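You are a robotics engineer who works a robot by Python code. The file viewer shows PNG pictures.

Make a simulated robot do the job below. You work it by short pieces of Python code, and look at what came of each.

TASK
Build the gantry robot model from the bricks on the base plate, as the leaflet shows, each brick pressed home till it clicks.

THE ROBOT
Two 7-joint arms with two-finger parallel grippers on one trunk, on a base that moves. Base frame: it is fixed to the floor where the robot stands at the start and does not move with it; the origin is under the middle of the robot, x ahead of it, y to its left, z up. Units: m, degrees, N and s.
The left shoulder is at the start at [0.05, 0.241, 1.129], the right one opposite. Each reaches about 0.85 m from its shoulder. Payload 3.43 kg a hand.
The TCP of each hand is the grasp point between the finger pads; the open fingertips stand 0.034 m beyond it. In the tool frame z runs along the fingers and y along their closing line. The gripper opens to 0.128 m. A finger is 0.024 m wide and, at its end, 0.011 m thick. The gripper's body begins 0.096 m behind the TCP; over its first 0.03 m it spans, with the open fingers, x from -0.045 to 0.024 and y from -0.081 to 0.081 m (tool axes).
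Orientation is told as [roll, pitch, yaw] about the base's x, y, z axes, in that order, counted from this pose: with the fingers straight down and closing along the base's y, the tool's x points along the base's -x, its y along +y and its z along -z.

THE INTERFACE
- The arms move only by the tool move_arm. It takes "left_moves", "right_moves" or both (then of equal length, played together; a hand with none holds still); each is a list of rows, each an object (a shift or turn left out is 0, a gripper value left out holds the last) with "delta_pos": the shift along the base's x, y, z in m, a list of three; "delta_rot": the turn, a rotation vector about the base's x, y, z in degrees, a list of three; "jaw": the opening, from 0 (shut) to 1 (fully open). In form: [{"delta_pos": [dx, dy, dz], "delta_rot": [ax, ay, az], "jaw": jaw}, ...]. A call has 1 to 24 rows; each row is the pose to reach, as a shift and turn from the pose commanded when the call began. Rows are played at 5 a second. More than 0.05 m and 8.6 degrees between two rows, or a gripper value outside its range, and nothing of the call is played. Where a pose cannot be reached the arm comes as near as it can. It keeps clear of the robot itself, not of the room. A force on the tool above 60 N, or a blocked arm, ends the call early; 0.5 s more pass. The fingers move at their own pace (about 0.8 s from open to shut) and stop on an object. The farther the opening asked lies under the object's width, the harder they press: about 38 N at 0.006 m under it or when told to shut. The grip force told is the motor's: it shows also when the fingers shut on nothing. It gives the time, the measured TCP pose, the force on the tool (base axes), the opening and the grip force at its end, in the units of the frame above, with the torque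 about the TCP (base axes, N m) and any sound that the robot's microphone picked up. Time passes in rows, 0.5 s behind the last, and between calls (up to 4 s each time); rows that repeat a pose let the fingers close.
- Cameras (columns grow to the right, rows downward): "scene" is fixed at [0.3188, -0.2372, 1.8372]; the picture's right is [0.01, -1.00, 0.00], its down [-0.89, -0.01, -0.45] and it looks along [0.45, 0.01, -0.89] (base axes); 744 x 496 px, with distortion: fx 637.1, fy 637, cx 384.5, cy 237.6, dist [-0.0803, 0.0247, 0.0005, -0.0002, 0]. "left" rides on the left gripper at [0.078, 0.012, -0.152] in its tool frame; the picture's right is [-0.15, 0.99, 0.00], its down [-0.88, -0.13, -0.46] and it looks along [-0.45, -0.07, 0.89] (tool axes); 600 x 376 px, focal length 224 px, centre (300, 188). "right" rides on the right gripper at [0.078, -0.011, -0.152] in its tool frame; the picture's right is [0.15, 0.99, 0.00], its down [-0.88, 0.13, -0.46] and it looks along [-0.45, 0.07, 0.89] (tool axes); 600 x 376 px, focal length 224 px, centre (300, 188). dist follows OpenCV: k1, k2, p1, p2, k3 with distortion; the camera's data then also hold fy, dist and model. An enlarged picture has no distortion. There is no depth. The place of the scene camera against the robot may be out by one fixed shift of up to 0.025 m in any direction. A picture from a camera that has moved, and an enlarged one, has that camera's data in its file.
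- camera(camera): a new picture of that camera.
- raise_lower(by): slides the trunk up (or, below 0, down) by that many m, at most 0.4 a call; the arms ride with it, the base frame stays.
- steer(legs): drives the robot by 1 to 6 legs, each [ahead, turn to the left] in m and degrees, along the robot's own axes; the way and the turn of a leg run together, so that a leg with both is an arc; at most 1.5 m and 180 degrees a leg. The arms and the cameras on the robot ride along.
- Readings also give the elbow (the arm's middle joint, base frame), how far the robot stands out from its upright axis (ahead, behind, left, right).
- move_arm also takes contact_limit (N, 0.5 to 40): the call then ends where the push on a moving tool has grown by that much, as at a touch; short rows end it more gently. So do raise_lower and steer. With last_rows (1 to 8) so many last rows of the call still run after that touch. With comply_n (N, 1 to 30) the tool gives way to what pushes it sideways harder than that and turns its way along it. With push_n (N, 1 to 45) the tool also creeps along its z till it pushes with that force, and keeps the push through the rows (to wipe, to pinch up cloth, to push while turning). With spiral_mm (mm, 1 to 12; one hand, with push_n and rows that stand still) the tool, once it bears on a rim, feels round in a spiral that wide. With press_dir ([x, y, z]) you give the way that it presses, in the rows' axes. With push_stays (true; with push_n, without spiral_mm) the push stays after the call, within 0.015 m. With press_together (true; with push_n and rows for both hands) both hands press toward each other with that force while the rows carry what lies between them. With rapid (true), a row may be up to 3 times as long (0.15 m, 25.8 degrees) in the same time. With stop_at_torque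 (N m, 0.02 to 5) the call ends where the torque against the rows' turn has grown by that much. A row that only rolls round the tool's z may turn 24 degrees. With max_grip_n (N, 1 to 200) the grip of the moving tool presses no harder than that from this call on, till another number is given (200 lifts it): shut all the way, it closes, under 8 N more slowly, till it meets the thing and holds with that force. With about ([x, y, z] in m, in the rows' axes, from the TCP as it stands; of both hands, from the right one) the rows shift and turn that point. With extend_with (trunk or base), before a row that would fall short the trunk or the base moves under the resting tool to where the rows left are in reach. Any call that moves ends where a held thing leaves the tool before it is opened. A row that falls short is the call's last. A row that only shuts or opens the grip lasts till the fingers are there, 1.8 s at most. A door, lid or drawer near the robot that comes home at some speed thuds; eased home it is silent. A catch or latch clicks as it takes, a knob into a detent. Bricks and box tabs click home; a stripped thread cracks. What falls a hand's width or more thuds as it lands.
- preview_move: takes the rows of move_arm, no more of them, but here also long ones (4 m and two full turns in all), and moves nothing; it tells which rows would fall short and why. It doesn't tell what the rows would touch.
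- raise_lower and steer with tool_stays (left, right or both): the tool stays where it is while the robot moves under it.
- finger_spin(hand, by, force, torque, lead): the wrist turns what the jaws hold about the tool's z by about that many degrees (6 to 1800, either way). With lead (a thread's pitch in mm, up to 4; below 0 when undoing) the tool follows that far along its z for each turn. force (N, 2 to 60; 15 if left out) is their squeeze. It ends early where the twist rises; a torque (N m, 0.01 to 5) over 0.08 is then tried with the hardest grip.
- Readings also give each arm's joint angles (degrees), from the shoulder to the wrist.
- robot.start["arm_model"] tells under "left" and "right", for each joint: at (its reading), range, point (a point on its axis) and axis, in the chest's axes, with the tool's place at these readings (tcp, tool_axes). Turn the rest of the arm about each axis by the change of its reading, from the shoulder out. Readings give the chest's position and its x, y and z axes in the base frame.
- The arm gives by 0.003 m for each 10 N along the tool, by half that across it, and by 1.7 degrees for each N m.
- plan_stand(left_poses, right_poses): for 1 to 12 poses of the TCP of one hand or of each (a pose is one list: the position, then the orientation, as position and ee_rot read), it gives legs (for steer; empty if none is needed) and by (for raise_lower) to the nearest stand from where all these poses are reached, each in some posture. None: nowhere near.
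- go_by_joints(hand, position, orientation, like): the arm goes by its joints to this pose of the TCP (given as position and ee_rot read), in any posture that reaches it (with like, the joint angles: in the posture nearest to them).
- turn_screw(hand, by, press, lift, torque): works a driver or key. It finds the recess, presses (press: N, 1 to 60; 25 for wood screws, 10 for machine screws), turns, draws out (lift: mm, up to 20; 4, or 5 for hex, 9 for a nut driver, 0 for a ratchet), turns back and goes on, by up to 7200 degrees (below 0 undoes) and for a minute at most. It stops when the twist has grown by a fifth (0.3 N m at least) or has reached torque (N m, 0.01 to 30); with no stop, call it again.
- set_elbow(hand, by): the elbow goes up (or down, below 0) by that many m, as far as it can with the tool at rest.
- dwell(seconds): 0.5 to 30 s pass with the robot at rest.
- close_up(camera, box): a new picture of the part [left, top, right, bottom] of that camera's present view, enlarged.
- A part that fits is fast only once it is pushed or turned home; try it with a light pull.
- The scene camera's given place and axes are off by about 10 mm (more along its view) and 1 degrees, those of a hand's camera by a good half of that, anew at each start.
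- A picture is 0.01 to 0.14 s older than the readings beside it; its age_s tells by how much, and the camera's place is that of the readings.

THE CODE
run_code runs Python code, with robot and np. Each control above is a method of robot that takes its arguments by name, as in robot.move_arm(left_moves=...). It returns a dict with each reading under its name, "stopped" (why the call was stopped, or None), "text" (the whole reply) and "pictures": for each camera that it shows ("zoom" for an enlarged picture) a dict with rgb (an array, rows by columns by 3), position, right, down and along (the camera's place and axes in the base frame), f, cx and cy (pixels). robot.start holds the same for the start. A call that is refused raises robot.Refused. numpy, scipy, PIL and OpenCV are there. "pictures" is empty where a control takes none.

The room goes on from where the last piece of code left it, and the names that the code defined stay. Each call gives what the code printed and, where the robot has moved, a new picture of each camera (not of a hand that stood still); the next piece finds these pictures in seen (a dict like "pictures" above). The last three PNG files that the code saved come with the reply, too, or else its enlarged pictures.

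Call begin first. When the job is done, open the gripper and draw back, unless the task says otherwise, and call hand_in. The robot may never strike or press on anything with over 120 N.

Request:
begin()

```text
The code runs in /workdir/runs/start0.
clock: 0.0
left_position: [0.4397, -0.0367, 1.0546]
left_ee_rot: [0.1, -0.1, 0.1]
left_ft_force: [-1.2, -0.2, 0.5]
left_wrist_torque: [-0.02, -0.01, 0.01]
left_opening: 0.128
left_grasp_force: 0.0
left_joint angles: [108.0, 3.7, -83.8, 76.2, -74.0, 101.1, -104.9]
left_elbow: [0.3425, 0.2404, 1.2241]
right_position: [0.3438, -0.3739, 1.0583]
right_ee_rot: [-0.1, 0.0, -0.1]
right_ft_force: [1.0, -0.6, 0.3]
right_wrist_torque: [0.01, 0.01, 0.04]
right_opening: 0.1281
right_grasp_force: 0.0
right_joint angles: [-8.0, 113.1, 26.7, 114.8, -61.7, 95.5, -146.6]
right_elbow: [0.0857, -0.5247, 1.2531]
trunk travel left (down, up): [-0.3, 0.101]
robot x, y, heading: [-0.0024, 0.0009, 0.3]
stands out: [0.484, 0.28, 0.301, 0.595]
chest position: [0.001, 0.0014, 1.1291]
chest axes: [[1.0, 0.0, 0.0], [0.0, 1.0, 0.0], [0.0, 0.0, 1.0]]
at 0 s; pictures: scene, right, left
```

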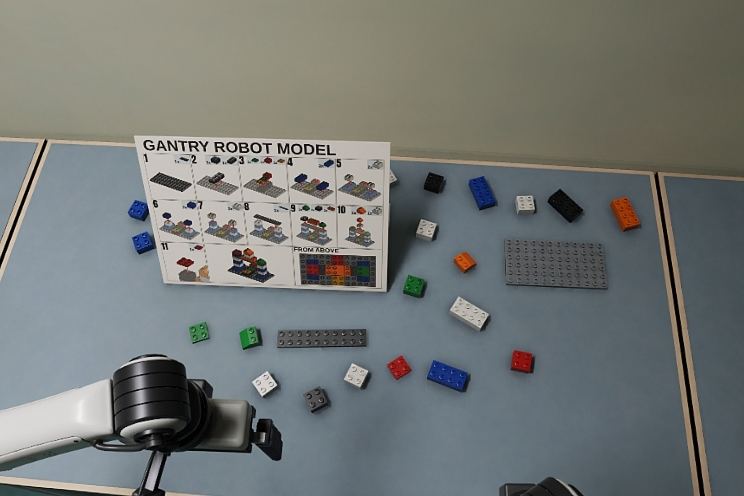

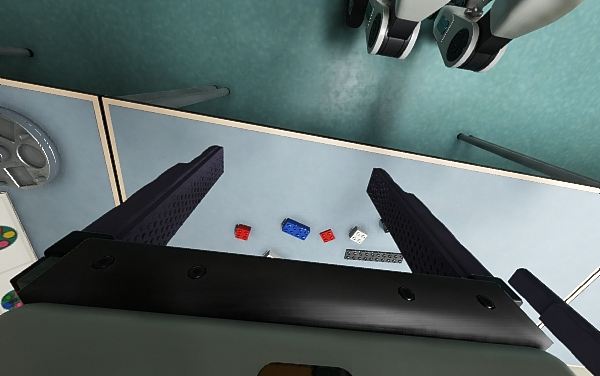

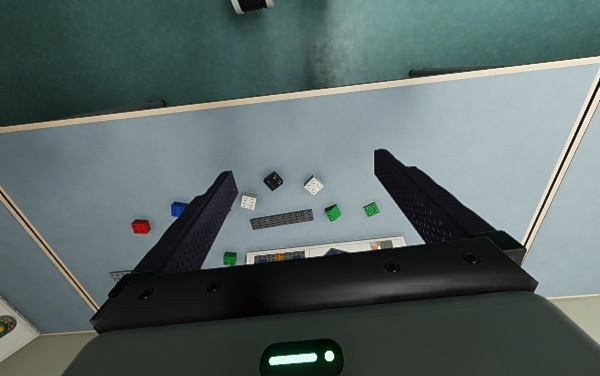

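```python
from PIL import Image
import cv2
print(robot.start.keys())
print(robot.start['arm_model'])
def save(p,name):
    Image.fromarray(p['rgb']).save(name)
r=robot.close_up(camera='scene',box=[130,130,400,300])
p=r['pictures']['zoom'];print(p['rgb'].shape,{k:v for k,v in p.items() if k!='rgb'})
save(p,'leaf.png')
```

```text
dict_keys(['stopped', 'text', 'clock', 'left_position', 'left_ee_rot', 'left_ft_force', 'left_wrist_torque', 'left_opening', 'left_grasp_force', 'left_joint angles', 'left_elbow', 'right_position', 'right_ee_rot', 'right_ft_force', 'right_wrist_torque', 'right_opening', 'right_grasp_force', 'right_joint angles', 'right_elbow', 'trunk travel left (down, up)', 'robot x, y, heading', 'stands out', 'chest position', 'chest axes', 'pictures', 'arm_model'])
{'left': {'at': [108.03, 3.74, -83.79, 76.2, -74.0, 101.1, -104.89], 'range': [[-66.0, 170.0], [-23.0, 147.0], [-147.0, 147.0], [2.0, 144.0], [-164.0, 164.0], [-115.0, 115.0], [-172.0, 172.0]], 'point': [[0.05, 0.1768, 0.0], [0.05, 0.2412, 0.0], [0.1382, 0.2472, 0.0287], [0.3447, 0.2415, 0.0982], [0.3874, 0.1565, 0.1222], [0.4391, -0.0368, 0.1615], [0.4391, -0.0368, 0.1065]], 'axis': [[0.0, -1.0, 0.0], [-0.3096, 0.0, 0.9509], [-0.9489, -0.0653, -0.3089], [0.3144, -0.108, -0.9431], [-0.2537, 0.9478, -0.1931], [0.966, 0.2586, 0.0001], [-0.0003, 0.0004, 1.0]], 'slides': [False, False, False, False, False, False, False], 'tcp': [0.4392, -0.0369, -0.0745], 'tool_axes': [[-1.0, -0.0017, -0.0003], [-0.0017, 1.0, -0.0004], [0.0003, -0.0004, -1.0]]}, 'right': {'at': [-7.98, 113.09, 26.75, 114.83, -61.67, 95.52, -146.61], 'range': [[-66.0, 170.0], [-23.0, 147.0], [-147.0, 147.0], [2.0, 144.0], [-164.0, 164.0], [-115.0, 115.0], [-172.0, 172.0]], 'point': [[0.05, -0.1767, 0.0], [0.05, -0.2411, 0.0], [0.0551, -0.3267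, 0.0361], [0.0857, -0.5228, 0.1261], [0.1745, -0.4855, 0.1448], [0.3442, -0.3741, 0.1645], [0.3442, -0.3741, 0.1095]], 'axis': [[0.0, -1.0, 0.0], [-0.9903, 0.0, 0.1388], [0.0544, -0.9199, 0.3884], [-0.3317, 0.3502, 0.876], [0.8319, 0.5464, 0.0966], [-0.549, 0.8358, -0.0003], [0.0005, -0.0001, -1.0]], 'slides': [False, False, False, False, False, False, False], 'tcp': [0.3443, -0.3741, -0.0715], 'tool_axes': [[-1.0, 0.0016, -0.0005], [0.0016, 1.0, -0.0001], [0.0005, -0.0001, -1.0]]}}
(500, 744, 3) {'position': array([ 0.3188, -0.2372,  1.8372]), 'right': array([ 0.0142, -0.9999,  0.    ]), 'down': array([-0.8943, -0.0127, -0.4473]), 'along': array([ 0.4472,  0.0063, -0.8944]), 'f': 1731.0, 'cx': 701.6, 'cy': 312.7, 'age_s': 0.113}
at 0 s; pictures: leaf.png
```

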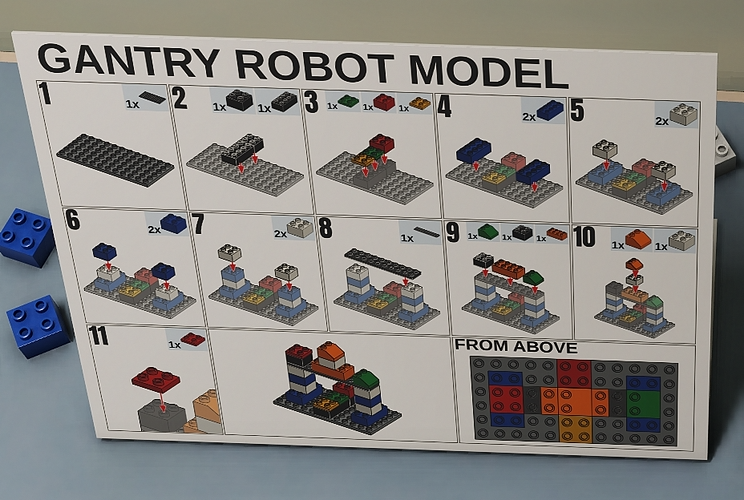

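```python
def zoom(cam,box,name=None):
    r=robot.close_up(camera=cam,box=[int(b) for b in box]); p=r['pictures']['zoom']
    if name: save(p,name)
    return p
zoom('scene',[138,148,248,208],'a.png');zoom('scene',[230,148,340,208],'b.png');zoom('scene',[290,148,400,208],'c.png')
```

```text
at 0 s; pictures: a.png, b.png, c.png
```

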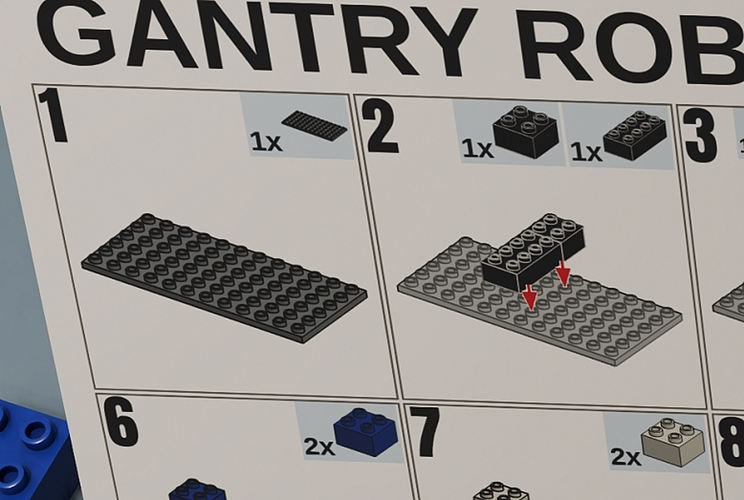

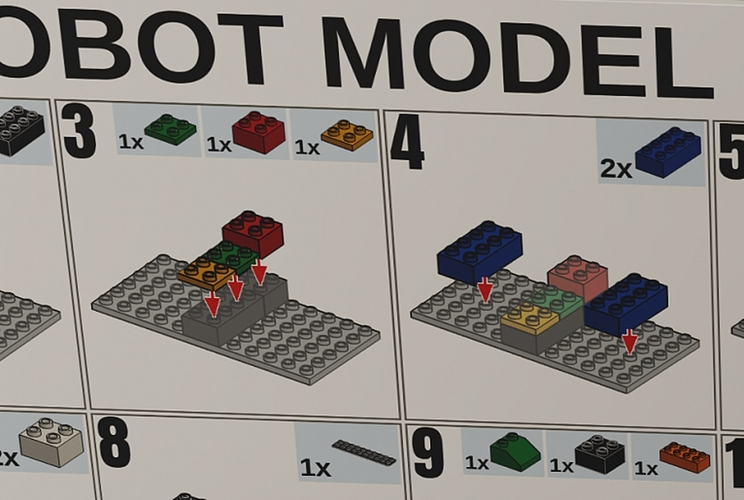

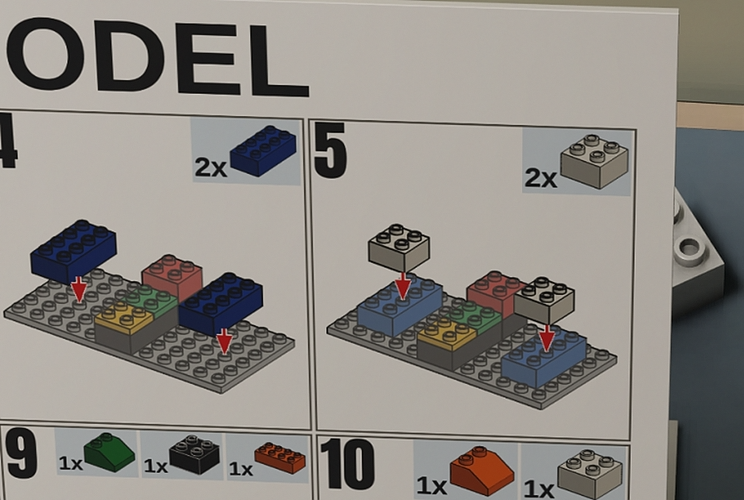

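```python
zoom('scene',[145,195,255,255],'a.png');zoom('scene',[240,195,350,255],'b.png');zoom('scene',[290,195,400,255],'c.png')
```

```text
at 0 s; pictures: a.png, b.png, c.png
```

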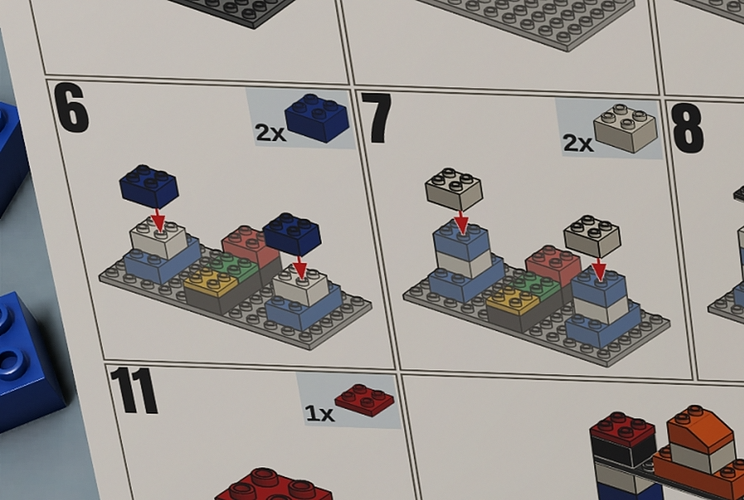

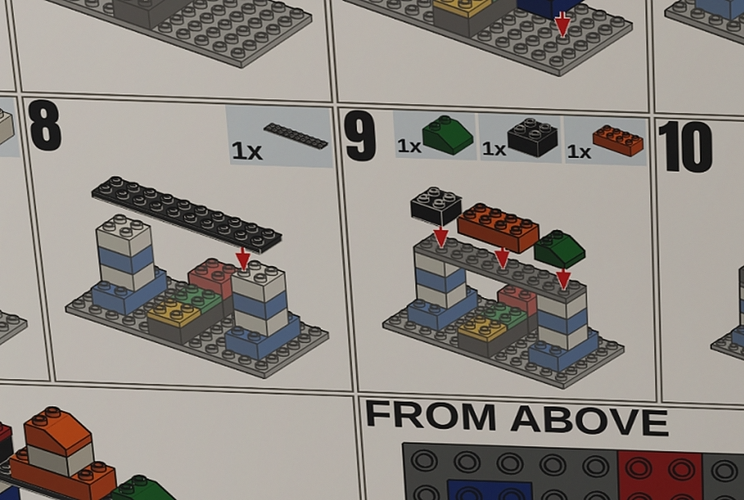

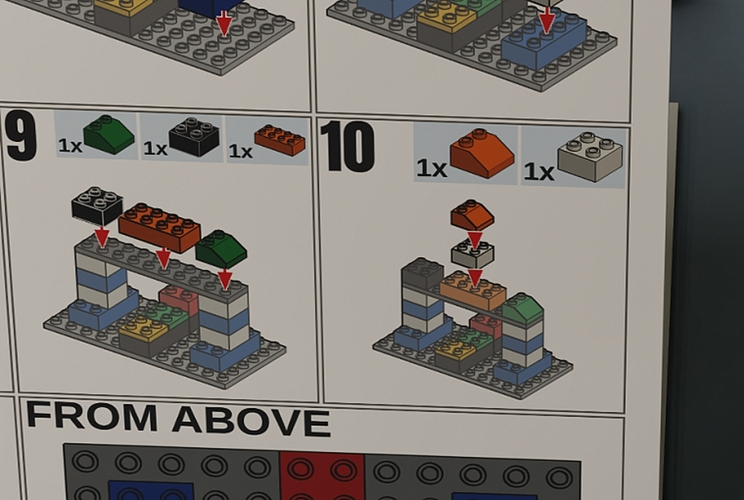

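```python
zoom('scene',[150,235,260,295],'a.png');zoom('scene',[205,235,300,295],'b.png');zoom('scene',[290,235,390,295],'c.png')
```

```text
at 0 s; pictures: a.png, b.png, c.png
```

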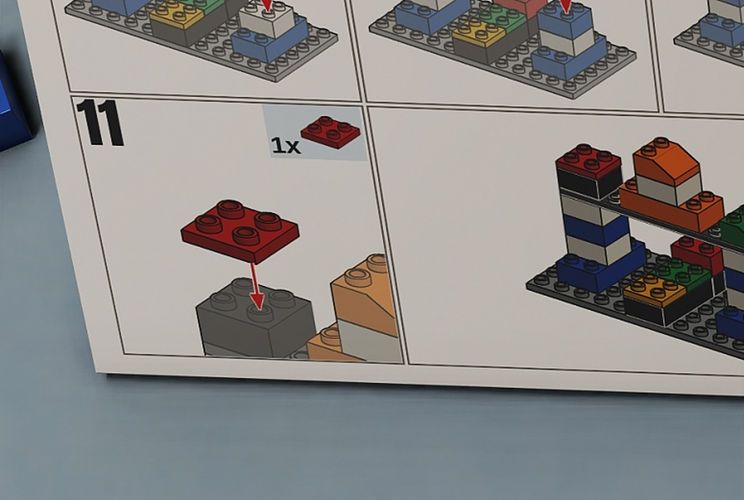

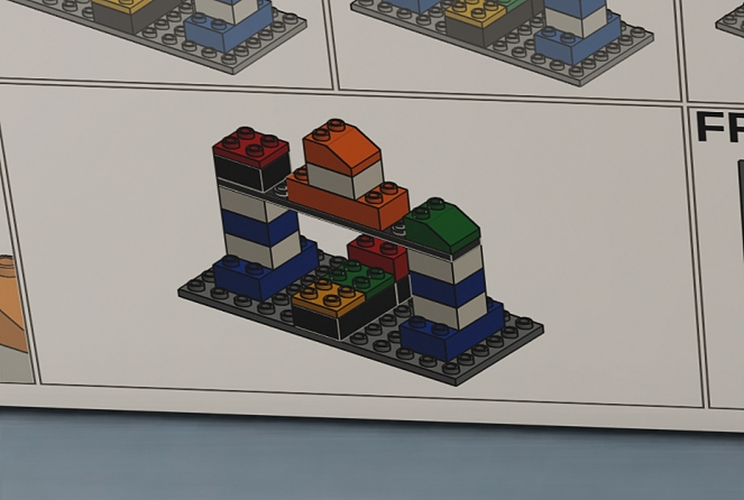

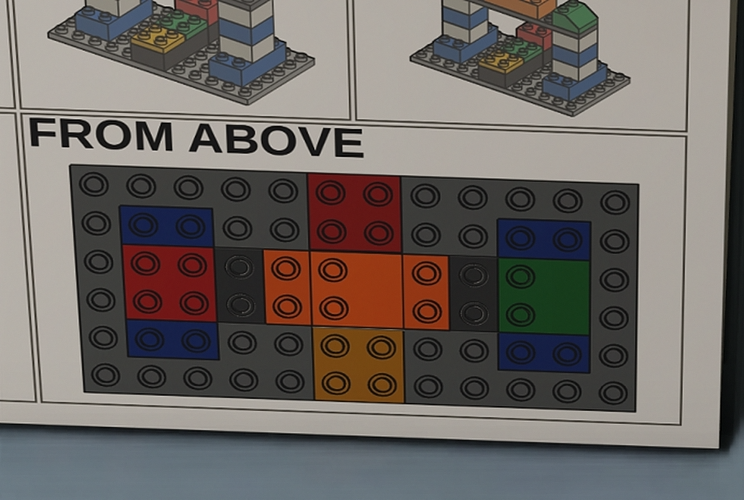

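```python
zoom('scene',[380,150,660,335],'a.png');zoom('scene',[170,290,390,435],'b.png');zoom('scene',[370,260,560,405],'c.png')
```

```text
at 0 s; pictures: a.png, b.png, c.png
```

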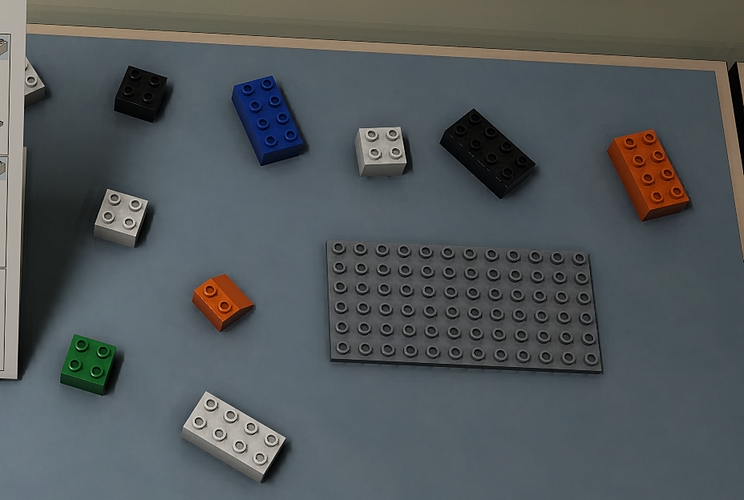

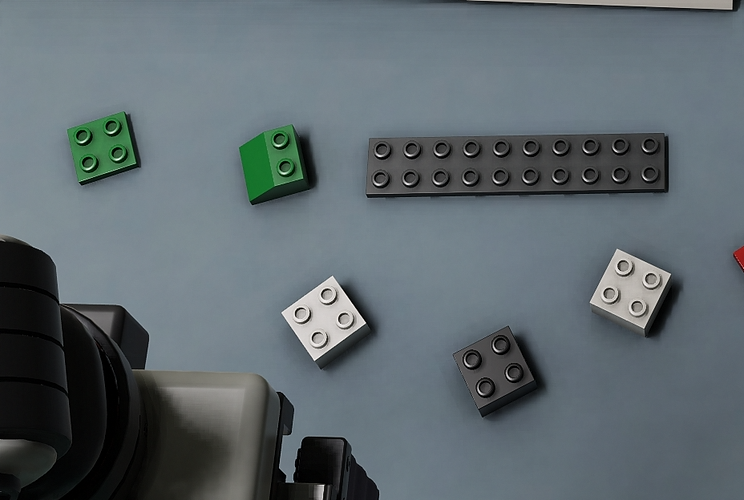

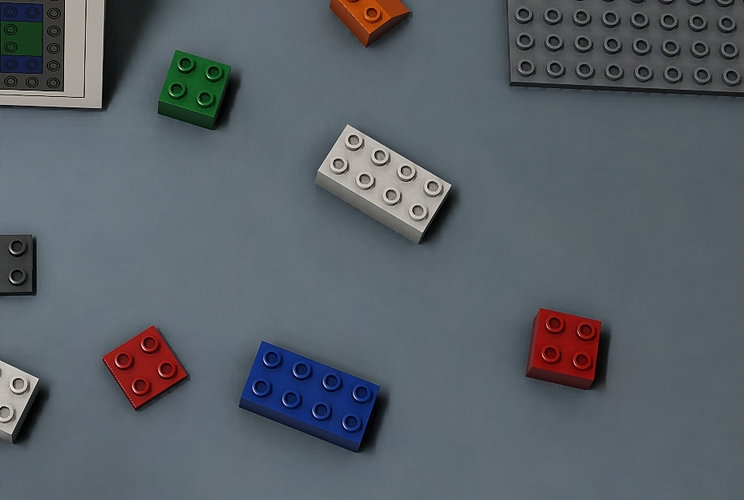

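```python
zoom('scene',[192,153,246,200],'a.png');zoom('scene',[236,153,292,202],'b.png');zoom('scene',[288,200,342,250],'c.png')
```

```text
at 0 s; pictures: a.png, b.png, c.png
```

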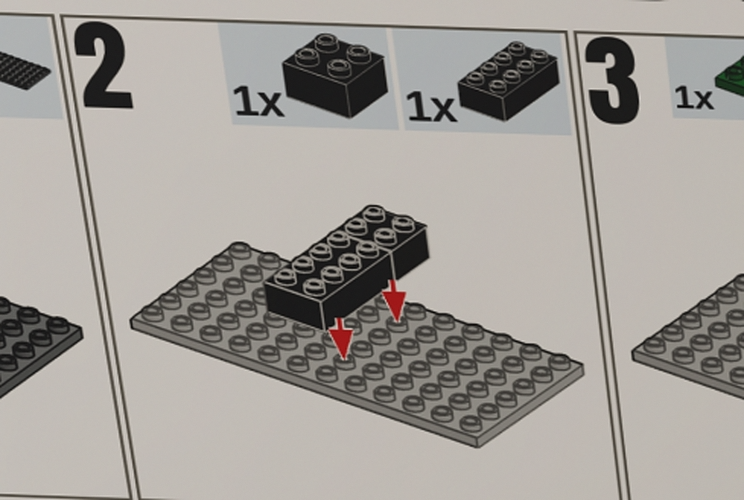

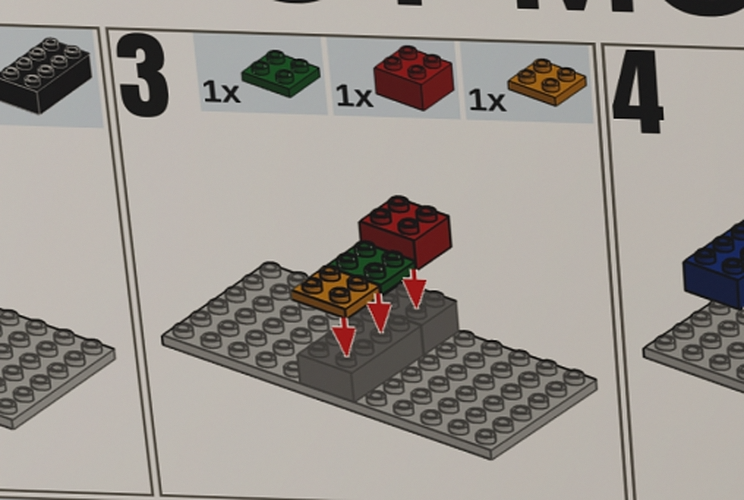

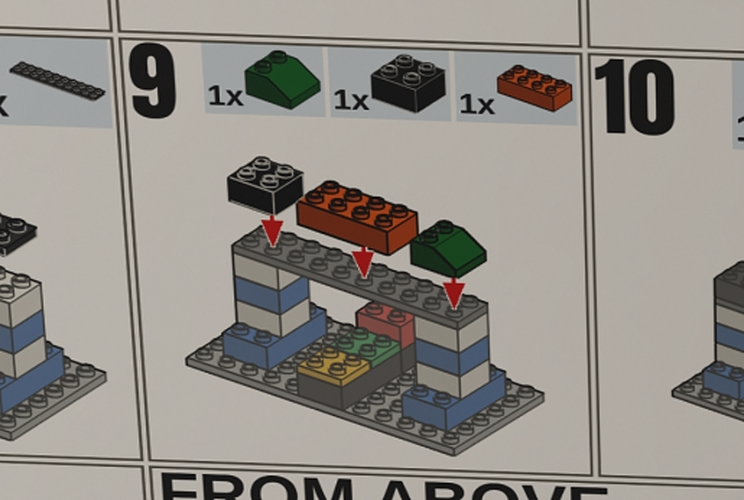

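```python
from scipy.spatial.transform import Rotation as Rot
np.set_printoptions(precision=4,suppress=True,linewidth=160)
R0=np.diag([-1.,1,-1])
def Rof(rpy): return Rot.from_euler('xyz',rpy,degrees=True).as_matrix()@R0
def ray(p,u,v):
    if 'dist' in p and p['dist'] is not None:
        K=np.array([[p['f'],0,p['cx']],[0,p.get('fy',p['f']),p['cy']],[0,0,1.]])
        x,y=cv2.undistortPoints(np.array([[[u,v]]],float),K,np.array(p['dist'],float))[0,0]
    else:
        x=(u-p['cx'])/p['f'];y=(v-p['cy'])/p['f']
    d=np.array(p['along'])+x*np.array(p['right'])+y*np.array(p['down'])
    return np.array(p['position'],float),d/np.linalg.norm(d)
def onz(p,u,v,z):
    o,d=ray(p,u,v); return o+d*(z-o[2])/d[2]
def tri(obs):
    A=np.zeros((3,3));b=np.zeros(3)
    for p,u,v in obs:
        o,d=ray(p,u,v);M=np.eye(3)-np.outer(d,d);A+=M;b+=M@o
    X=np.linalg.solve(A,b)
    return X,[np.linalg.norm(np.cross(X-ray(p,u,v)[0],ray(p,u,v)[1])) for p,u,v in obs]
S=robot.start['pictures']
for k in S: print(k,{a:b for a,b in S[k].items() if a!='rgb'})
print(tri([(S['scene'],522,359),(S['left'],140,224),(S['right'],243,230)]))
print(tri([(S['scene'],356,374),(S['left'],248,199),(S['right'],357,234)]))
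print(tri([(S['scene'],322,338),(S['left'],282,218),(S['right'],373,256)]))
print(robot.start['text'])
```

```text
scene {'position': array([ 0.3188, -0.2372,  1.8372]), 'right': array([ 0.0142, -0.9999,  0.    ]), 'down': array([-0.8943, -0.0127, -0.4473]), 'along': array([ 0.4472,  0.0063, -0.8944]), 'f': 637.1, 'cx': 384.5, 'cy': 237.6, 'fy': 637.0, 'dist': array([-0.0803,  0.0247,  0.0005, -0.0002,  0.    ]), 'model': 'radial', 'age_s': 0.113}
right {'position': array([ 0.2659, -0.3863,  1.2096]), 'right': array([-0.1454,  0.9894, -0.0006]), 'down': array([0.8807, 0.1298, 0.4555]), 'along': array([ 0.4507,  0.0656, -0.8902]), 'f': 223.5, 'cx': 300.0, 'cy': 188.0, 'age_s': 0.03}
left {'position': array([ 0.3612, -0.0255,  1.2056]), 'right': array([ 0.1434,  0.9897, -0.0007]), 'down': array([ 0.8806, -0.1273,  0.4565]), 'along': array([ 0.4516, -0.0661, -0.8898]), 'f': 223.5, 'cx': 300.0, 'cy': 188.0, 'age_s': 0.04}
(array([ 0.6343, -0.475 ,  0.7491]), [np.float64(0.005783081202801598), np.float64(0.004223955066423368), np.float64(0.005689979751202648)])
(array([ 0.6022, -0.1857,  0.7525]), [np.float64(0.004869683531242289), np.float64(0.001996091825437815), np.float64(0.0055208432441853725)])
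(array([ 0.6694, -0.1206,  0.7482]), [np.float64(0.006724513244127911), np.float64(0.005086913659873133), np.float64(0.007900017937395526)])
clock: 0.0
left_position: [0.4397, -0.0367, 1.0546]
left_ee_rot: [0.1, -0.1, 0.1]
left_ft_force: [-1.2, -0.2, 0.5]
left_wrist_torque: [-0.02, -0.01, 0.01]
left_opening: 0.128
left_grasp_force: 0.0
left_joint angles: [108.0, 3.7, -83.8, 76.2, -74.0, 101.1, -104.9]
left_elbow: [0.3425, 0.2404, 1.2241]
right_position: [0.3438, -0.3739, 1.0583]
right_ee_rot: [-0.1, 0.0, -0.1]
right_ft_force: [1.0, -0.6, 0.3]
right_wrist_torque: [0.01, 0.01, 0.04]
right_opening: 0.1281
right_grasp_force: 0.0
right_joint angles: [-8.0, 113.1, 26.7, 114.8, -61.7, 95.5, -146.6]
right_elbow: [0.0857, -0.5247, 1.2531]
trunk travel left (down, up): [-0.3, 0.101]
robot x, y, heading: [-0.0024, 0.0009, 0.3]
stands out: [0.484, 0.28, 0.301, 0.595]
chest position: [0.001, 0.0014, 1.1291]
chest axes: [[1.0, 0.0, 0.0], [0.0, 1.0, 0.0], [0.0, 0.0, 1.0]]
at 0 s; pictures: none, as the robot has not moved
```

```python
sc=S['scene']
items={'blueA':(137,208),'blueB':(141,240),'whiteHid':(390,175),'black22':(435,180),'blue24a':(482,190),'whiteA':(525,202),'black24':(566,203),'orange24':(626,212),'whiteB':(427,228),'oslope':(464,260),'green22':(415,284),'white24':(469,311),'gplate':(198,332),'gslope':(250,336),'p210':(322,338),'whiteC':(264,382),'dk22':(316,398),'whiteD':(357,374),'rplate':(399,367),'blue24b':(448,374),'red22':(522,359)}
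for k,(u,v) in items.items(): print(k,onz(sc,u,v,0.752))
for n,(u,v) in {'bp FL':(505,240),'bp FR':(604,244),'bp NR':(608,288),'bp NL':(506,284),'leaf BL':(165,284),'leaf BR':(387,292),'table far':(500,163),'table near':(100,488),'tableR':(700,490),'tableL':(2,262)}.items(): print(n,onz(sc,u,v,0.738))
print(onz(S['right'],300,135,0.735),onz(S['left'],300,92,0.735),onz(S['right'],110,97,0.735),onz(S['left'],595,58,0.735))
zoom('scene',[340,130,440,300],'a.png')
zoom('scene',[100,130,200,300],'b.png')
```

```text
blueA [0.9199 0.2598 0.752 ]
blueB [0.8497 0.2384 0.752 ]
whiteHid [ 1.0019 -0.2386  0.752 ]
black22 [ 0.9915 -0.3286  0.752 ]
blue24a [ 0.9697 -0.4214  0.752 ]
whiteA [ 0.9437 -0.5049  0.752 ]
black24 [ 0.9428 -0.5863  0.752 ]
orange24 [ 0.9245 -0.7037  0.752 ]
whiteB [ 0.8832 -0.3108  0.752 ]
oslope [ 0.8166 -0.3792  0.752 ]
green22 [ 0.7668 -0.287   0.752 ]
white24 [ 0.7155 -0.3842  0.752 ]
gplate [0.6681 0.1009 0.752 ]
gslope [0.6626 0.0066 0.752 ]
p210 [ 0.6612 -0.1218  0.752 ]
whiteC [ 0.5807 -0.0262  0.752 ]
dk22 [ 0.5549 -0.1175  0.752 ]
whiteD [ 0.5975 -0.1858  0.752 ]
rplate [ 0.6109 -0.2583  0.752 ]
blue24b [ 0.5996 -0.3429  0.752 ]
red22 [ 0.6274 -0.4734  0.752 ]
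bp FL [ 0.8665 -0.4622  0.738 ]
bp FR [ 0.8607 -0.655   0.738 ]
bp NR [ 0.7688 -0.6498  0.738 ]
bp NL [ 0.7748 -0.4577  0.738 ]
leaf BL [0.7652 0.1814 0.738 ]
leaf BR [ 0.7559 -0.2357  0.738 ]
table far [ 1.0434 -0.4647  0.738 ]
table near [0.4006 0.2327 0.738 ]
tableR [ 0.4101 -0.757   0.738 ]
tableL [0.8051 0.5132 0.738 ]
[ 0.3809 -0.3697  0.735 ] [ 0.393  -0.0304  0.735 ] [ 0.3611 -0.752   0.735 ] [0.4136 0.5094 0.735 ]
at 0 s; pictures: a.png, b.png
```

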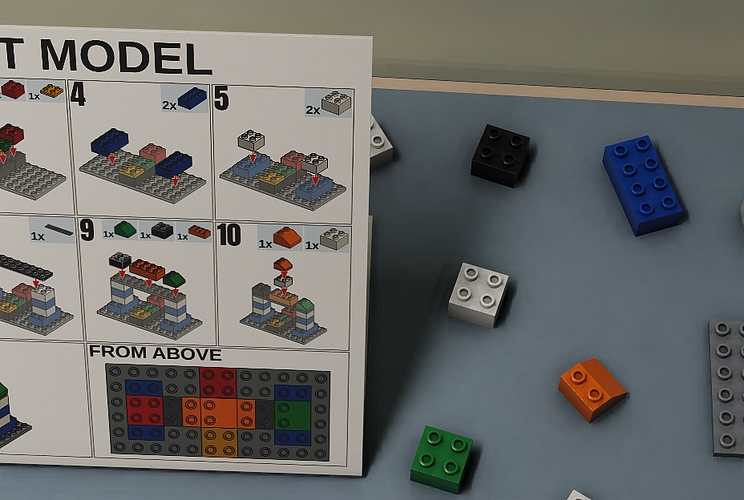

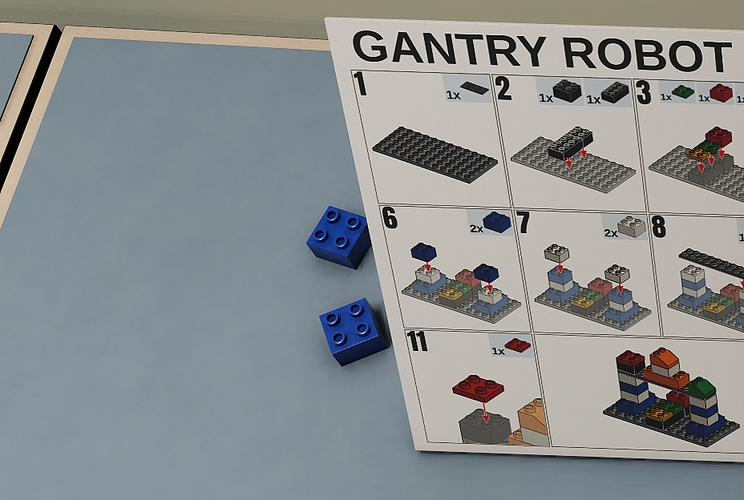

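```python
for z in [0.85,0.9,0.92,0.95,0.98,1.0]:
    a=onz(sc,135,135,z);b=onz(sc,391,142,z);print(z,a,b,np.linalg.norm(a-b),np.linalg.norm(b-onz(sc,387,292,0.735)))
for poses in [[[0.82,-0.555,0.78,0,0,0],[0.82,-0.555,0.95,0,0,0]],[[0.82,-0.555,0.78,0,0,0],[0.82,-0.555,0.95,0,0,90],[1.0,-0.24,0.78,0,0,0],[0.93,-0.70,0.78,0,0,0],[0.6,-0.2,0.78,0,0,0]]]:
    r=robot.plan_stand(right_poses=poses);print(r['text'])
r=robot.plan_stand(left_poses=[[0.92,0.26,0.78,0,0,0]],right_poses=[[0.82,-0.555,0.78,0,0,0]]);print(r['text'])
zoom('right',[320,0,600,120],'a.png');zoom('right',[0,0,300,190],'b.png')
```

```text
0.85 [1.0253 0.2502 0.85  ] [ 1.0132 -0.2396  0.85  ] 0.48992880043363135 0.2808099680745623
0.9 [0.9895 0.2255 0.9   ] [ 0.9781 -0.2395  0.9   ] 0.46511474044408363 0.2758109814266898
0.92 [0.9752 0.2156 0.92  ] [ 0.964  -0.2394  0.92  ] 0.45518911644826443 0.27758141342648696
0.95 [0.9537 0.2008 0.95  ] [ 0.9429 -0.2394  0.95  ] 0.4403006804545358 0.28418884428684205
0.98 [0.9322 0.186  0.98  ] [ 0.9218 -0.2393  0.98  ] 0.42541224446080705 0.2952386299780278
1.0 [0.9179 0.1761 1.    ] [ 0.9077 -0.2392  1.    ] 0.41548662046498797 0.3048426535028326
legs: [[0.0, -63.4], [0.3354, 0.0], [0.0, 123.4]]
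by: 0.0
legs: None
by: None
legs: None
by: None
at 0 s; pictures: scene, a.png, b.png
```

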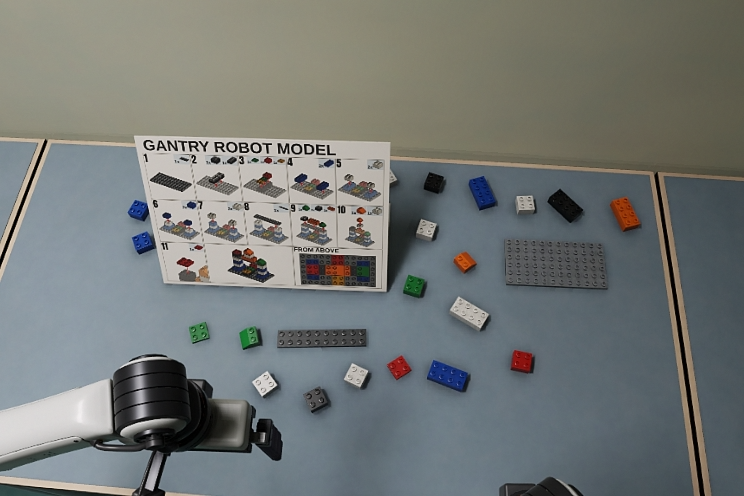

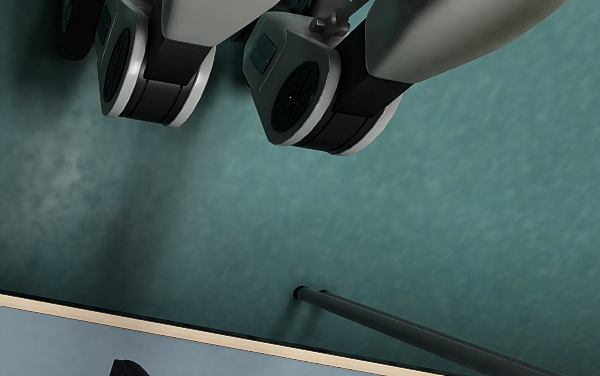

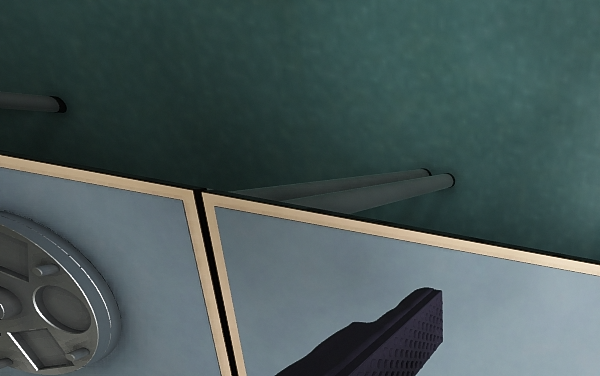

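```python
def endpose(legs,start=(-0.0024,0.0009,0.3)):
    x,y,h=start
    for a,t in legs:
        hh=np.radians(h+t/2); k=1 if abs(t)<1e-6 else np.sin(np.radians(t/2))/np.radians(t/2)
        x+=a*k*np.cos(hh);y+=a*k*np.sin(hh);h+=t
    return round(x,3),round(y,3),round(h,1)
def ps(**k):
    r=robot.plan_stand(**k)
    print(k,'->',r['legs'],r['by'], endpose(r['legs']) if r['legs'] is not None else None)
for x in [0.7,0.8,0.9,0.95,1.0]:
    ps(right_poses=[[x,-0.3,0.78,0,0,0]])
ps(left_poses=[[0.92,0.26,0.78,0,0,0]])
ps(right_poses=[[0.92,0.26,0.78,0,0,0]])
ps(right_poses=[[0.93,-0.70,0.78,0,0,0]])
ps(left_poses=[[0.93,-0.70,0.78,0,0,0]])
```

```text
{'right_poses': [[0.7, -0.3, 0.78, 0, 0, 0]]} -> [[0.225, 0.0]] 0.0 (np.float64(0.223), np.float64(0.002), 0.3)
{'right_poses': [[0.8, -0.3, 0.78, 0, 0, 0]]} -> [[0.0, 18.4], [0.2372, 0.0], [0.0, -3.4]] -0.1 (np.float64(0.222), np.float64(0.077), 15.3)
{'right_poses': [[0.9, -0.3, 0.78, 0, 0, 0]]} -> [[0.0, -45.0], [0.2121, 0.0], [0.0, 105.0]] -0.1 (np.float64(0.148), np.float64(-0.148), 60.3)
{'right_poses': [[0.95, -0.3, 0.78, 0, 0, 0]]} -> [[0.0, -53.1], [0.375, 0.0], [0.0, 143.1]] -0.2 (np.float64(0.224), np.float64(-0.298), 90.3)
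{'right_poses': [[1.0, -0.3, 0.78, 0, 0, 0]]} -> [[0.0, -53.1], [0.375, 0.0], [0.0, 143.1]] -0.2 (np.float64(0.224), np.float64(-0.298), 90.3)
{'left_poses': [[0.92, 0.26, 0.78, 0, 0, 0]]} -> [[0.0, 33.7], [0.2704, 0.0], [0.0, -123.7]] -0.2 (np.float64(0.222), np.float64(0.152), -89.7)
{'right_poses': [[0.92, 0.26, 0.78, 0, 0, 0]]} -> [[0.0, 18.4], [0.2372, 0.0], [0.0, 71.6]] -0.2 (np.float64(0.222), np.float64(0.077), 90.3)
{'right_poses': [[0.93, -0.7, 0.78, 0, 0, 0]]} -> [[0.0, -74.1], [0.546, 0.0], [0.0, 134.1]] -0.1 (np.float64(0.15), np.float64(-0.523), 60.3)
{'left_poses': [[0.93, -0.7, 0.78, 0, 0, 0]]} -> [[0.0, -74.1], [0.546, 0.0], [0.0, -15.9]] -0.1 (np.float64(0.15), np.float64(-0.523), -89.7)
at 0 s; pictures: scene
```

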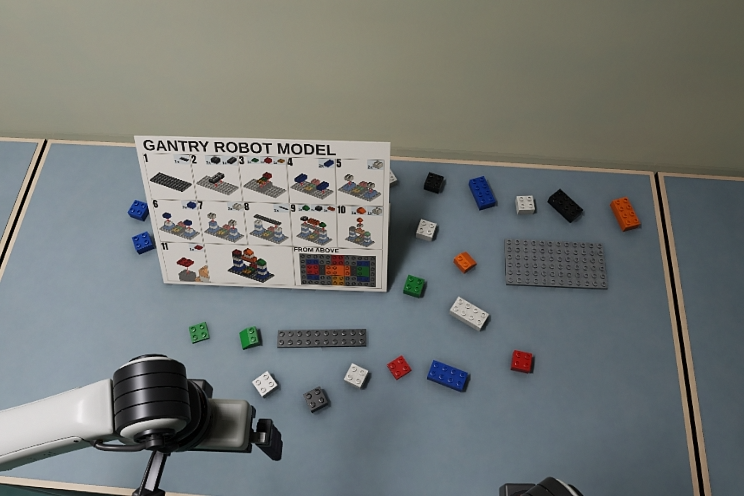

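```python
import time
from scipy.optimize import least_squares
AM=robot.start['arm_model']
def fk(h,q,full=False):
    m=AM[h];R=np.eye(3);t=np.zeros(3);pts=[]
    for i in range(7):
        p=np.array(m['point'][i]);a=np.array(m['axis'][i]);a=a/np.linalg.norm(a)
        pts.append(R@p+t)
        Ri=Rot.from_rotvec(a*np.radians(q[i]-m['at'][i])).as_matrix()
        t=R@(p-Ri@p)+t;R=R@Ri
    P=R@np.array(m['tcp'])+t;Rt=R@np.array(m['tool_axes']).T
    return (P,Rt,np.array(pts)) if full else (P,Rt)
def Rz(d): return Rot.from_euler('z',d,degrees=True).as_matrix()
def ik(h,P,R,chest,head,q0=None,n=12,seed=0):
    Rc=Rz(head);Pl=Rc.T@(np.array(P)-np.array(chest));Rl=Rc.T@R
    lo,hi=np.array(AM[h]['range']).T;mid=(lo+hi)/2;rg=np.random.default_rng(seed);out=[]
    def f(q):
        p,r=fk(h,q)
        return np.r_[(p-Pl)*100,Rot.from_matrix(r@Rl.T).as_rotvec()*30,0.05*((q-mid)/((hi-lo)/2))**3]
    for k in range(n):
        s=np.clip(q0,lo+1,hi-1) if (q0 is not None and k==0) else rg.uniform(lo,hi)
        r=least_squares(f,s,bounds=(lo,hi),max_nfev=60)
        e=np.linalg.norm(r.fun[:6])
        if e<0.1:
            pts=fk(h,r.x,True)[2]@Rc.T+chest
            out.append((round(min((r.x-lo).min(),(hi-r.x).min())),np.round(r.x),np.round(pts[3],3)))
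    return out
t=time.time()
print(fk('right',AM['right']['at']))
q=[0,0,0,2,0,0,0]
print(fk('right',q,True));print(fk('left',q,True))
ch=np.array([0.22,-0.35,1.129])
for yaw in [-180,-135,-90,-45,0,45,90,135]:
    o=ik('right',[0.82,-0.555,0.8],Rof([0,0,yaw]),ch,60,n=6);print(yaw,sorted(o,key=lambda a:-a[0])[:2])
print(time.time()-t)
```

```text
(array([ 0.3443, -0.3741, -0.0715]), array([[-1.    ,  0.0016,  0.0005],
       [ 0.0016,  1.    , -0.0001],
       [-0.0005, -0.0001, -1.    ]]))
(array([ 0.0688, -0.241 , -0.8464]), array([[-0.9994, -0.    ,  0.0349],
       [-0.    ,  1.    ,  0.    ],
       [-0.0349,  0.    , -0.9994]]), array([[ 0.05  , -0.1767,  0.    ],
       [ 0.05  , -0.2411,  0.    ],
       [ 0.05  , -0.2411, -0.093 ],
       [ 0.07  , -0.2411, -0.3101],
       [ 0.0534, -0.2411, -0.4068],
       [ 0.0605, -0.241 , -0.6106],
       [ 0.0624, -0.241 , -0.6655]]))
(array([ 0.0689,  0.2412, -0.8463]), array([[-0.9994, -0.0001,  0.0351],
       [-0.0001,  1.    , -0.0001],
       [-0.0351, -0.0001, -0.9994]]), array([[ 0.05  ,  0.1768,  0.    ],
       [ 0.05  ,  0.2412,  0.    ],
       [ 0.05  ,  0.2411, -0.0929],
       [ 0.07  ,  0.2412, -0.31  ],
       [ 0.0533,  0.2412, -0.4067],
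       [ 0.0606,  0.2412, -0.6104],
       [ 0.0625,  0.2412, -0.6654]]))
-180 [(37, array([105.,  33., 110., 106.,  85.,  59., -75.]), array([ 0.735, -0.309,  1.187])), (22, array([ 19., 125., -83., 106., -52.,  32.,  22.]), array([ 0.658, -0.602,  1.285]))]
-135 [(36, array([ 111.,   35.,  111.,  106.,   80.,   54., -119.]), array([ 0.736, -0.325,  1.211])), (13, array([ -51.,   40.,   68.,  106., -116.,  102.,  -16.]), array([ 0.553, -0.683,  0.983]))]
-90 [(37, array([106.,  33., 110., 106., -96., -58.,  15.]), array([ 0.735, -0.312,  1.191])), (36, array([ 113.,   35.,  111.,  106., -101.,  -53.,   16.]), array([ 0.736, -0.329,  1.215]))]
-45 [(38, array([ 97.,  31., 109., 106., -90., -67., -31.]), array([ 0.733, -0.292,  1.153])), (35, array([ 120.,   38.,  112.,  106., -107.,  -47.,  -27.]), array([ 0.734, -0.349,  1.238]))]
0 [(36, array([ 113.,   35.,  111.,  106., -101.,  -53.,  -74.]), array([ 0.736, -0.329,  1.215])), (35, array([ 125.,   39.,  112.,  106., -112.,  -42.,  -70.]), array([ 0.732, -0.368,  1.255]))]
45 [(38, array([ 96.,  30., 109., 106.,  91.,  68.,  59.]), array([ 0.732, -0.29 ,  1.148])), (37, array([ 102.,   32.,  110.,  106.,  -93.,  -62., -121.]), array([ 0.734, -0.302,  1.174]))]
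90 [(36, array([107.,  34., 111., 106.,  83.,  58.,  15.]), array([ 0.736, -0.314,  1.194])), (16, array([ 132.,   41.,  112.,  106., -119.,  -37., -156.]), array([ 0.728, -0.39 ,  1.27 ]))]
135 [(36, array([107.,  34., 111., 106.,  83.,  57., -30.]), array([ 0.736, -0.315,  1.196])), (22, array([ 19., 125., -83., 106., -52.,  32.,  67.]), array([ 0.657, -0.604,  1.284]))]
9.744894027709961
at 0 s; pictures: none, as the robot has not moved
```

```python
last=dict(robot.start)
def upd(r):
    global last
    if 'right_position' in r: last=r
    return r
def pose(h,r=None):
    r=r or last
    return np.array(r[h+'_position'],float),Rof(r[h+'_ee_rot'])
def brief(h,r=None):
    r=r or last
    snd=[l for l in r['text'].split('\n') if not any(l.startswith(k) for k in ['clock','left_','right_','trunk','robot x','stands','chest','at '])]
    print(h,'P',np.array(r[h+'_position']),'rot',np.array(r[h+'_ee_rot']),'F',np.array(r[h+'_ft_force']),'T',np.array(r[h+'_wrist_torque']),'op',r[h+'_opening'],'g',r[h+'_grasp_force'],'q',np.round(r[h+'_joint angles']),'stop',r['stopped'],snd)
def mkrows(dp,rv,step=0.04,astep=7.,jaw=None,nmin=1,ease=True):
    n=int(max(nmin,np.ceil(np.linalg.norm(dp)/step),np.ceil(np.linalg.norm(rv)/astep)))
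    fr=list(np.arange(1,n+1)/n)
    if ease and n>=2: fr=[0.35/n]+fr[:-1]+[1-0.35/n,1.0]
    rows=[]
    for f in fr:
        row={'delta_pos':[float(a) for a in dp*f],'delta_rot':[float(a) for a in rv*f]}
        if jaw is not None: row['jaw']=float(jaw)
        rows.append(row)
    return rows
def move(h,P=None,R=None,jaw=None,step=0.04,astep=7.,rv=None,hold=0,quiet=True,**kw):
    P0,Rc=pose(h)
    P=P0 if P is None else np.array(P,float)
    if R is not None and np.shape(R)==(3,): R=Rof(R)
    if rv is None:
        rv=np.zeros(3) if R is None else Rot.from_matrix(R@Rc.T).as_rotvec(degrees=True)
    rv=np.array(rv,float);dp=P-P0
    n=max(np.ceil(np.linalg.norm(dp)/step),np.ceil(np.linalg.norm(rv)/astep),1)
    k=int(np.ceil(n/(22-hold)))
    for i in range(k):
        rows=mkrows(dp/k,rv/k,step,astep,jaw)
        if i==k-1: rows+= [rows[-1]]*hold
        r=upd(robot.move_arm(**{h+'_moves':rows},**kw))
        if r['stopped']: print('STOPPED',r['stopped']);break
    if not quiet: brief(h)
    return r
print(last['left_position'],last['left_ee_rot'])
r=move('left',P=[0.45,0.1,1.08],rv=[0,0,170],quiet=False)
r=move('left',rv=[0,25,0],quiet=False)
print(r['text'])
```

```text
[0.4397, -0.0367, 1.0546] [0.1, -0.1, 0.1]
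left P [0.4493 0.1008 1.0788] rot [  0.1  -0.1 170.2] F [-0.3  0.   0.8] T [ 0.02 -0.03 -0.01] op 0.128 g 0.0 q [ 123.   25. -101.   89.  -60.   94.   52.] stop None ["left joints allow a turn about the tool's z of: [230.0, -140.0]"]
left P [0.4492 0.0995 1.0786] rot [  4.9 -24.5 169. ] F [0.3 0.3 0.1] T [ 0.03 -0.01  0.  ] op 0.128 g 0.1 q [ 117.   14. -106.   62.  -44.  112.   39.] stop None ["left joints allow a turn about the tool's z of: [210.0, -150.0]"]
clock: 8.3
left_position: [0.4492, 0.0995, 1.0786]
left_ee_rot: [4.9, -24.5, 169.0]
left_ft_force: [0.3, 0.3, 0.1]
left_wrist_torque: [0.03, -0.01, 0.0]
left_opening: 0.128
left_grasp_force: 0.1
left_joint angles: [116.7, 14.2, -106.2, 61.9, -44.1, 111.5, 39.4]
left_elbow: [0.3233, 0.2966, 1.2596]
right_position: [0.3438, -0.374, 1.0583]
right_ee_rot: [-0.1, 0.0, -0.1]
right_ft_force: [-0.2, -1.0, 0.0]
right_wrist_torque: [0.03, 0.0, -0.02]
right_opening: 0.1281
right_grasp_force: 0.1
right_joint angles: [-7.9, 113.2, 26.8, 114.7, -61.6, 95.6, -146.6]
right_elbow: [0.0874, -0.5206, 1.2536]
left joints allow a turn about the tool's z of: [210.0, -150.0]
trunk travel left (down, up): [-0.3, 0.101]
robot x, y, heading: [-0.0024, 0.0009, 0.3]
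stands out: [0.612, 0.28, 0.37, 0.595]
chest position: [0.0012, -0.0002, 1.1271]
chest axes: [[1.0, 0.0, -0.0001], [0.0, 1.0, 0.0001], [0.0001, -0.0001, 1.0]]
at 8 s; pictures: scene, left
```

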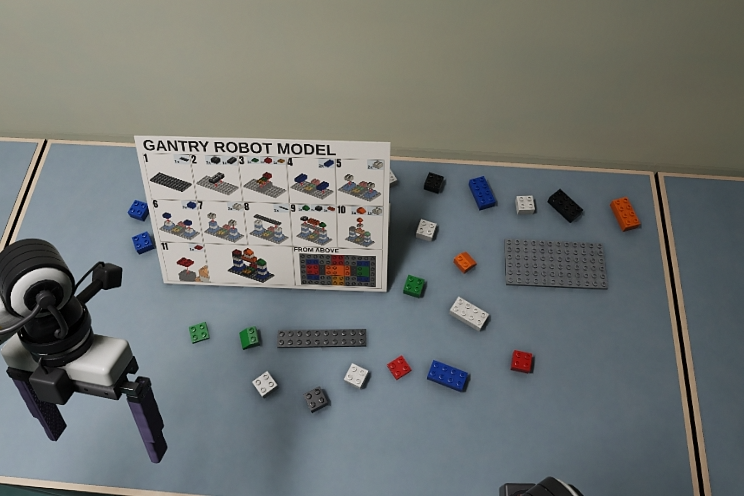

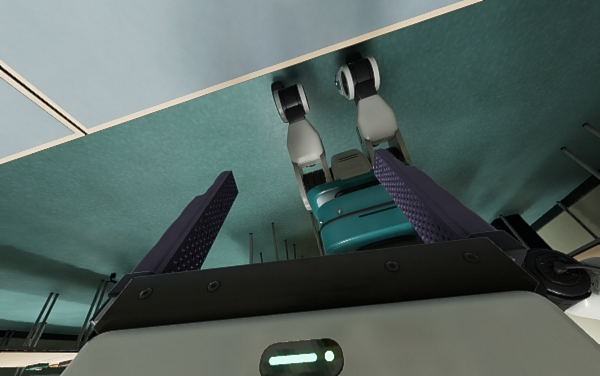

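```python
def base(): return np.array(last['robot x, y, heading'],float)
def wrap(a): return (a+180)%360-180
def goto(x,y,hd,back=False):
    b=base();d=np.array([x,y])-b[:2];a=np.degrees(np.arctan2(d[1],d[0]));L=np.linalg.norm(d)
    if back: a=wrap(a+180);L=-L
    legs=[[0.0,float(wrap(a-b[2]))],[float(L),0.0],[0.0,float(wrap(hd-a))]]
    print(legs)
    r=upd(robot.steer(legs=legs));print(r['stopped'],base(),last['chest position']);return r
r=goto(0.14,-0.48,60)
print(r['text'])
```

```text
[[0.0, -73.80537486418315], [0.5015401977907653, 0.0], [0.0, 133.50537486418318]]
None [ 0.136  -0.4755 62.6   ] [0.1361, -0.4744, 1.128]
clock: 19.8
left_position: [0.2563, -0.0296, 1.0797]
left_ee_rot: [4.8, -24.5, -128.6]
left_ft_force: [-0.2, -0.4, -0.4]
left_wrist_torque: [0.0, -0.01, -0.01]
left_opening: 0.128
left_grasp_force: 0.1
left_joint angles: [116.7, 14.2, -106.1, 61.7, -44.3, 111.6, 39.4]
left_elbow: [0.0242, -0.0488, 1.2594]
right_position: [0.6264, -0.3419, 1.0562]
right_ee_rot: [0.1, -0.1, 62.2]
right_ft_force: [-0.3, 0.6, -0.3]
right_wrist_torque: [-0.02, -0.01, 0.0]
right_opening: 0.1281
right_grasp_force: 0.1
right_joint angles: [-8.0, 113.2, 26.8, 114.8, -61.5, 95.5, -146.6]
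right_elbow: [0.6364, -0.639, 1.2571]
trunk travel left (down, up): [-0.299, 0.102]
robot x, y, heading: [0.136, -0.4755, 62.6]
stands out: [0.613, 0.28, 0.37, 0.594]
chest position: [0.1361, -0.4744, 1.128]
chest axes: [[0.4635, 0.8861, -0.0001], [-0.8861, 0.4635, -0.0002], [-0.0002, 0.0002, 1.0]]
at 20 s; pictures: scene, right, left
```

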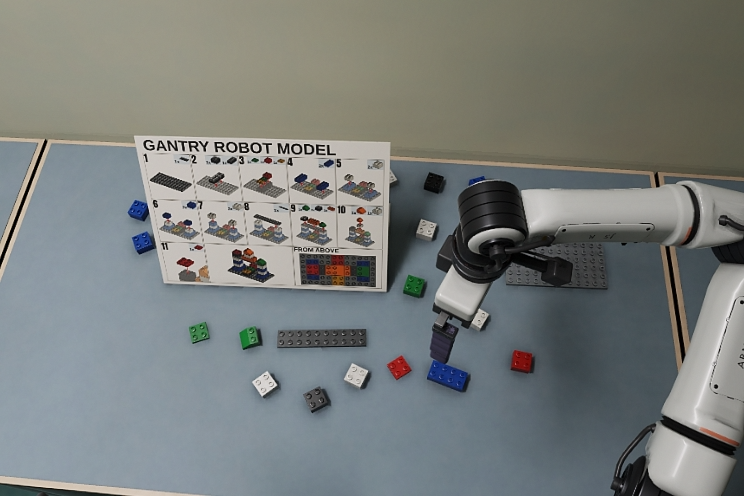

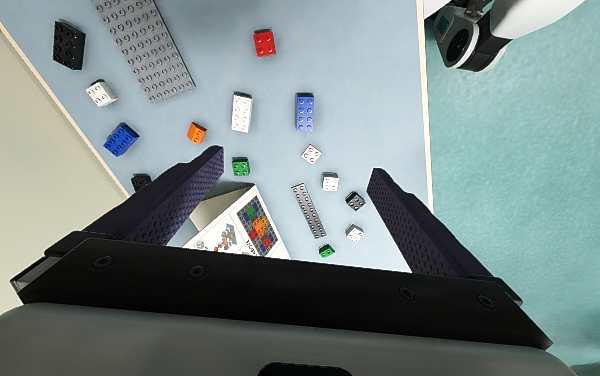

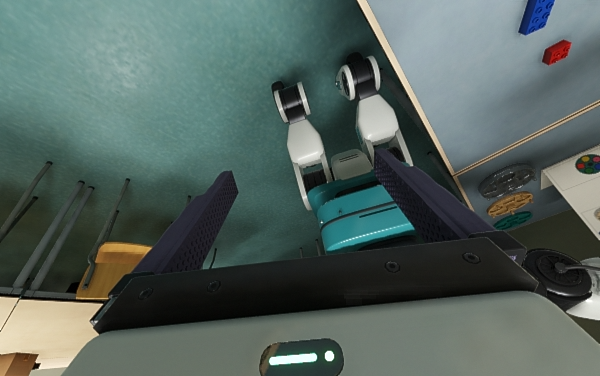

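```python
p=zoom('left',[260,30,560,250],'a.png')
print({k:v for k,v in p.items() if k!='rgb'})
for hd,x in [(60,0.2),(60,0.25)]:
    pass
ps(right_poses=[[1.0,-0.24,0.78,0,0,0],[0.82,-0.555,0.78,0,0,0]])
ps(right_poses=[[1.0,-0.3,0.78,0,0,0],[0.93,-0.7,0.78,0,0,0]])
```

```text
{'position': array([0.3402, 0.0762, 1.1861]), 'right': array([ 0.7086, -0.6927,  0.1347]), 'down': array([-0.5162, -0.3788,  0.7681]), 'along': array([-0.4811, -0.6138, -0.6259]), 'f': 382.0, 'cx': 112.0, 'cy': 270.0, 'age_s': 0.044}
{'right_poses': [[1.0, -0.24, 0.78, 0, 0, 0], [0.82, -0.555, 0.78, 0, 0, 0]]} -> [[0.15, 0.0], [0.0, 30.0]] -0.2 (np.float64(0.148), np.float64(0.002), 30.3)
{'right_poses': [[1.0, -0.3, 0.78, 0, 0, 0], [0.93, -0.7, 0.78, 0, 0, 0]]} -> None None None
at 20 s; pictures: scene, a.png
```

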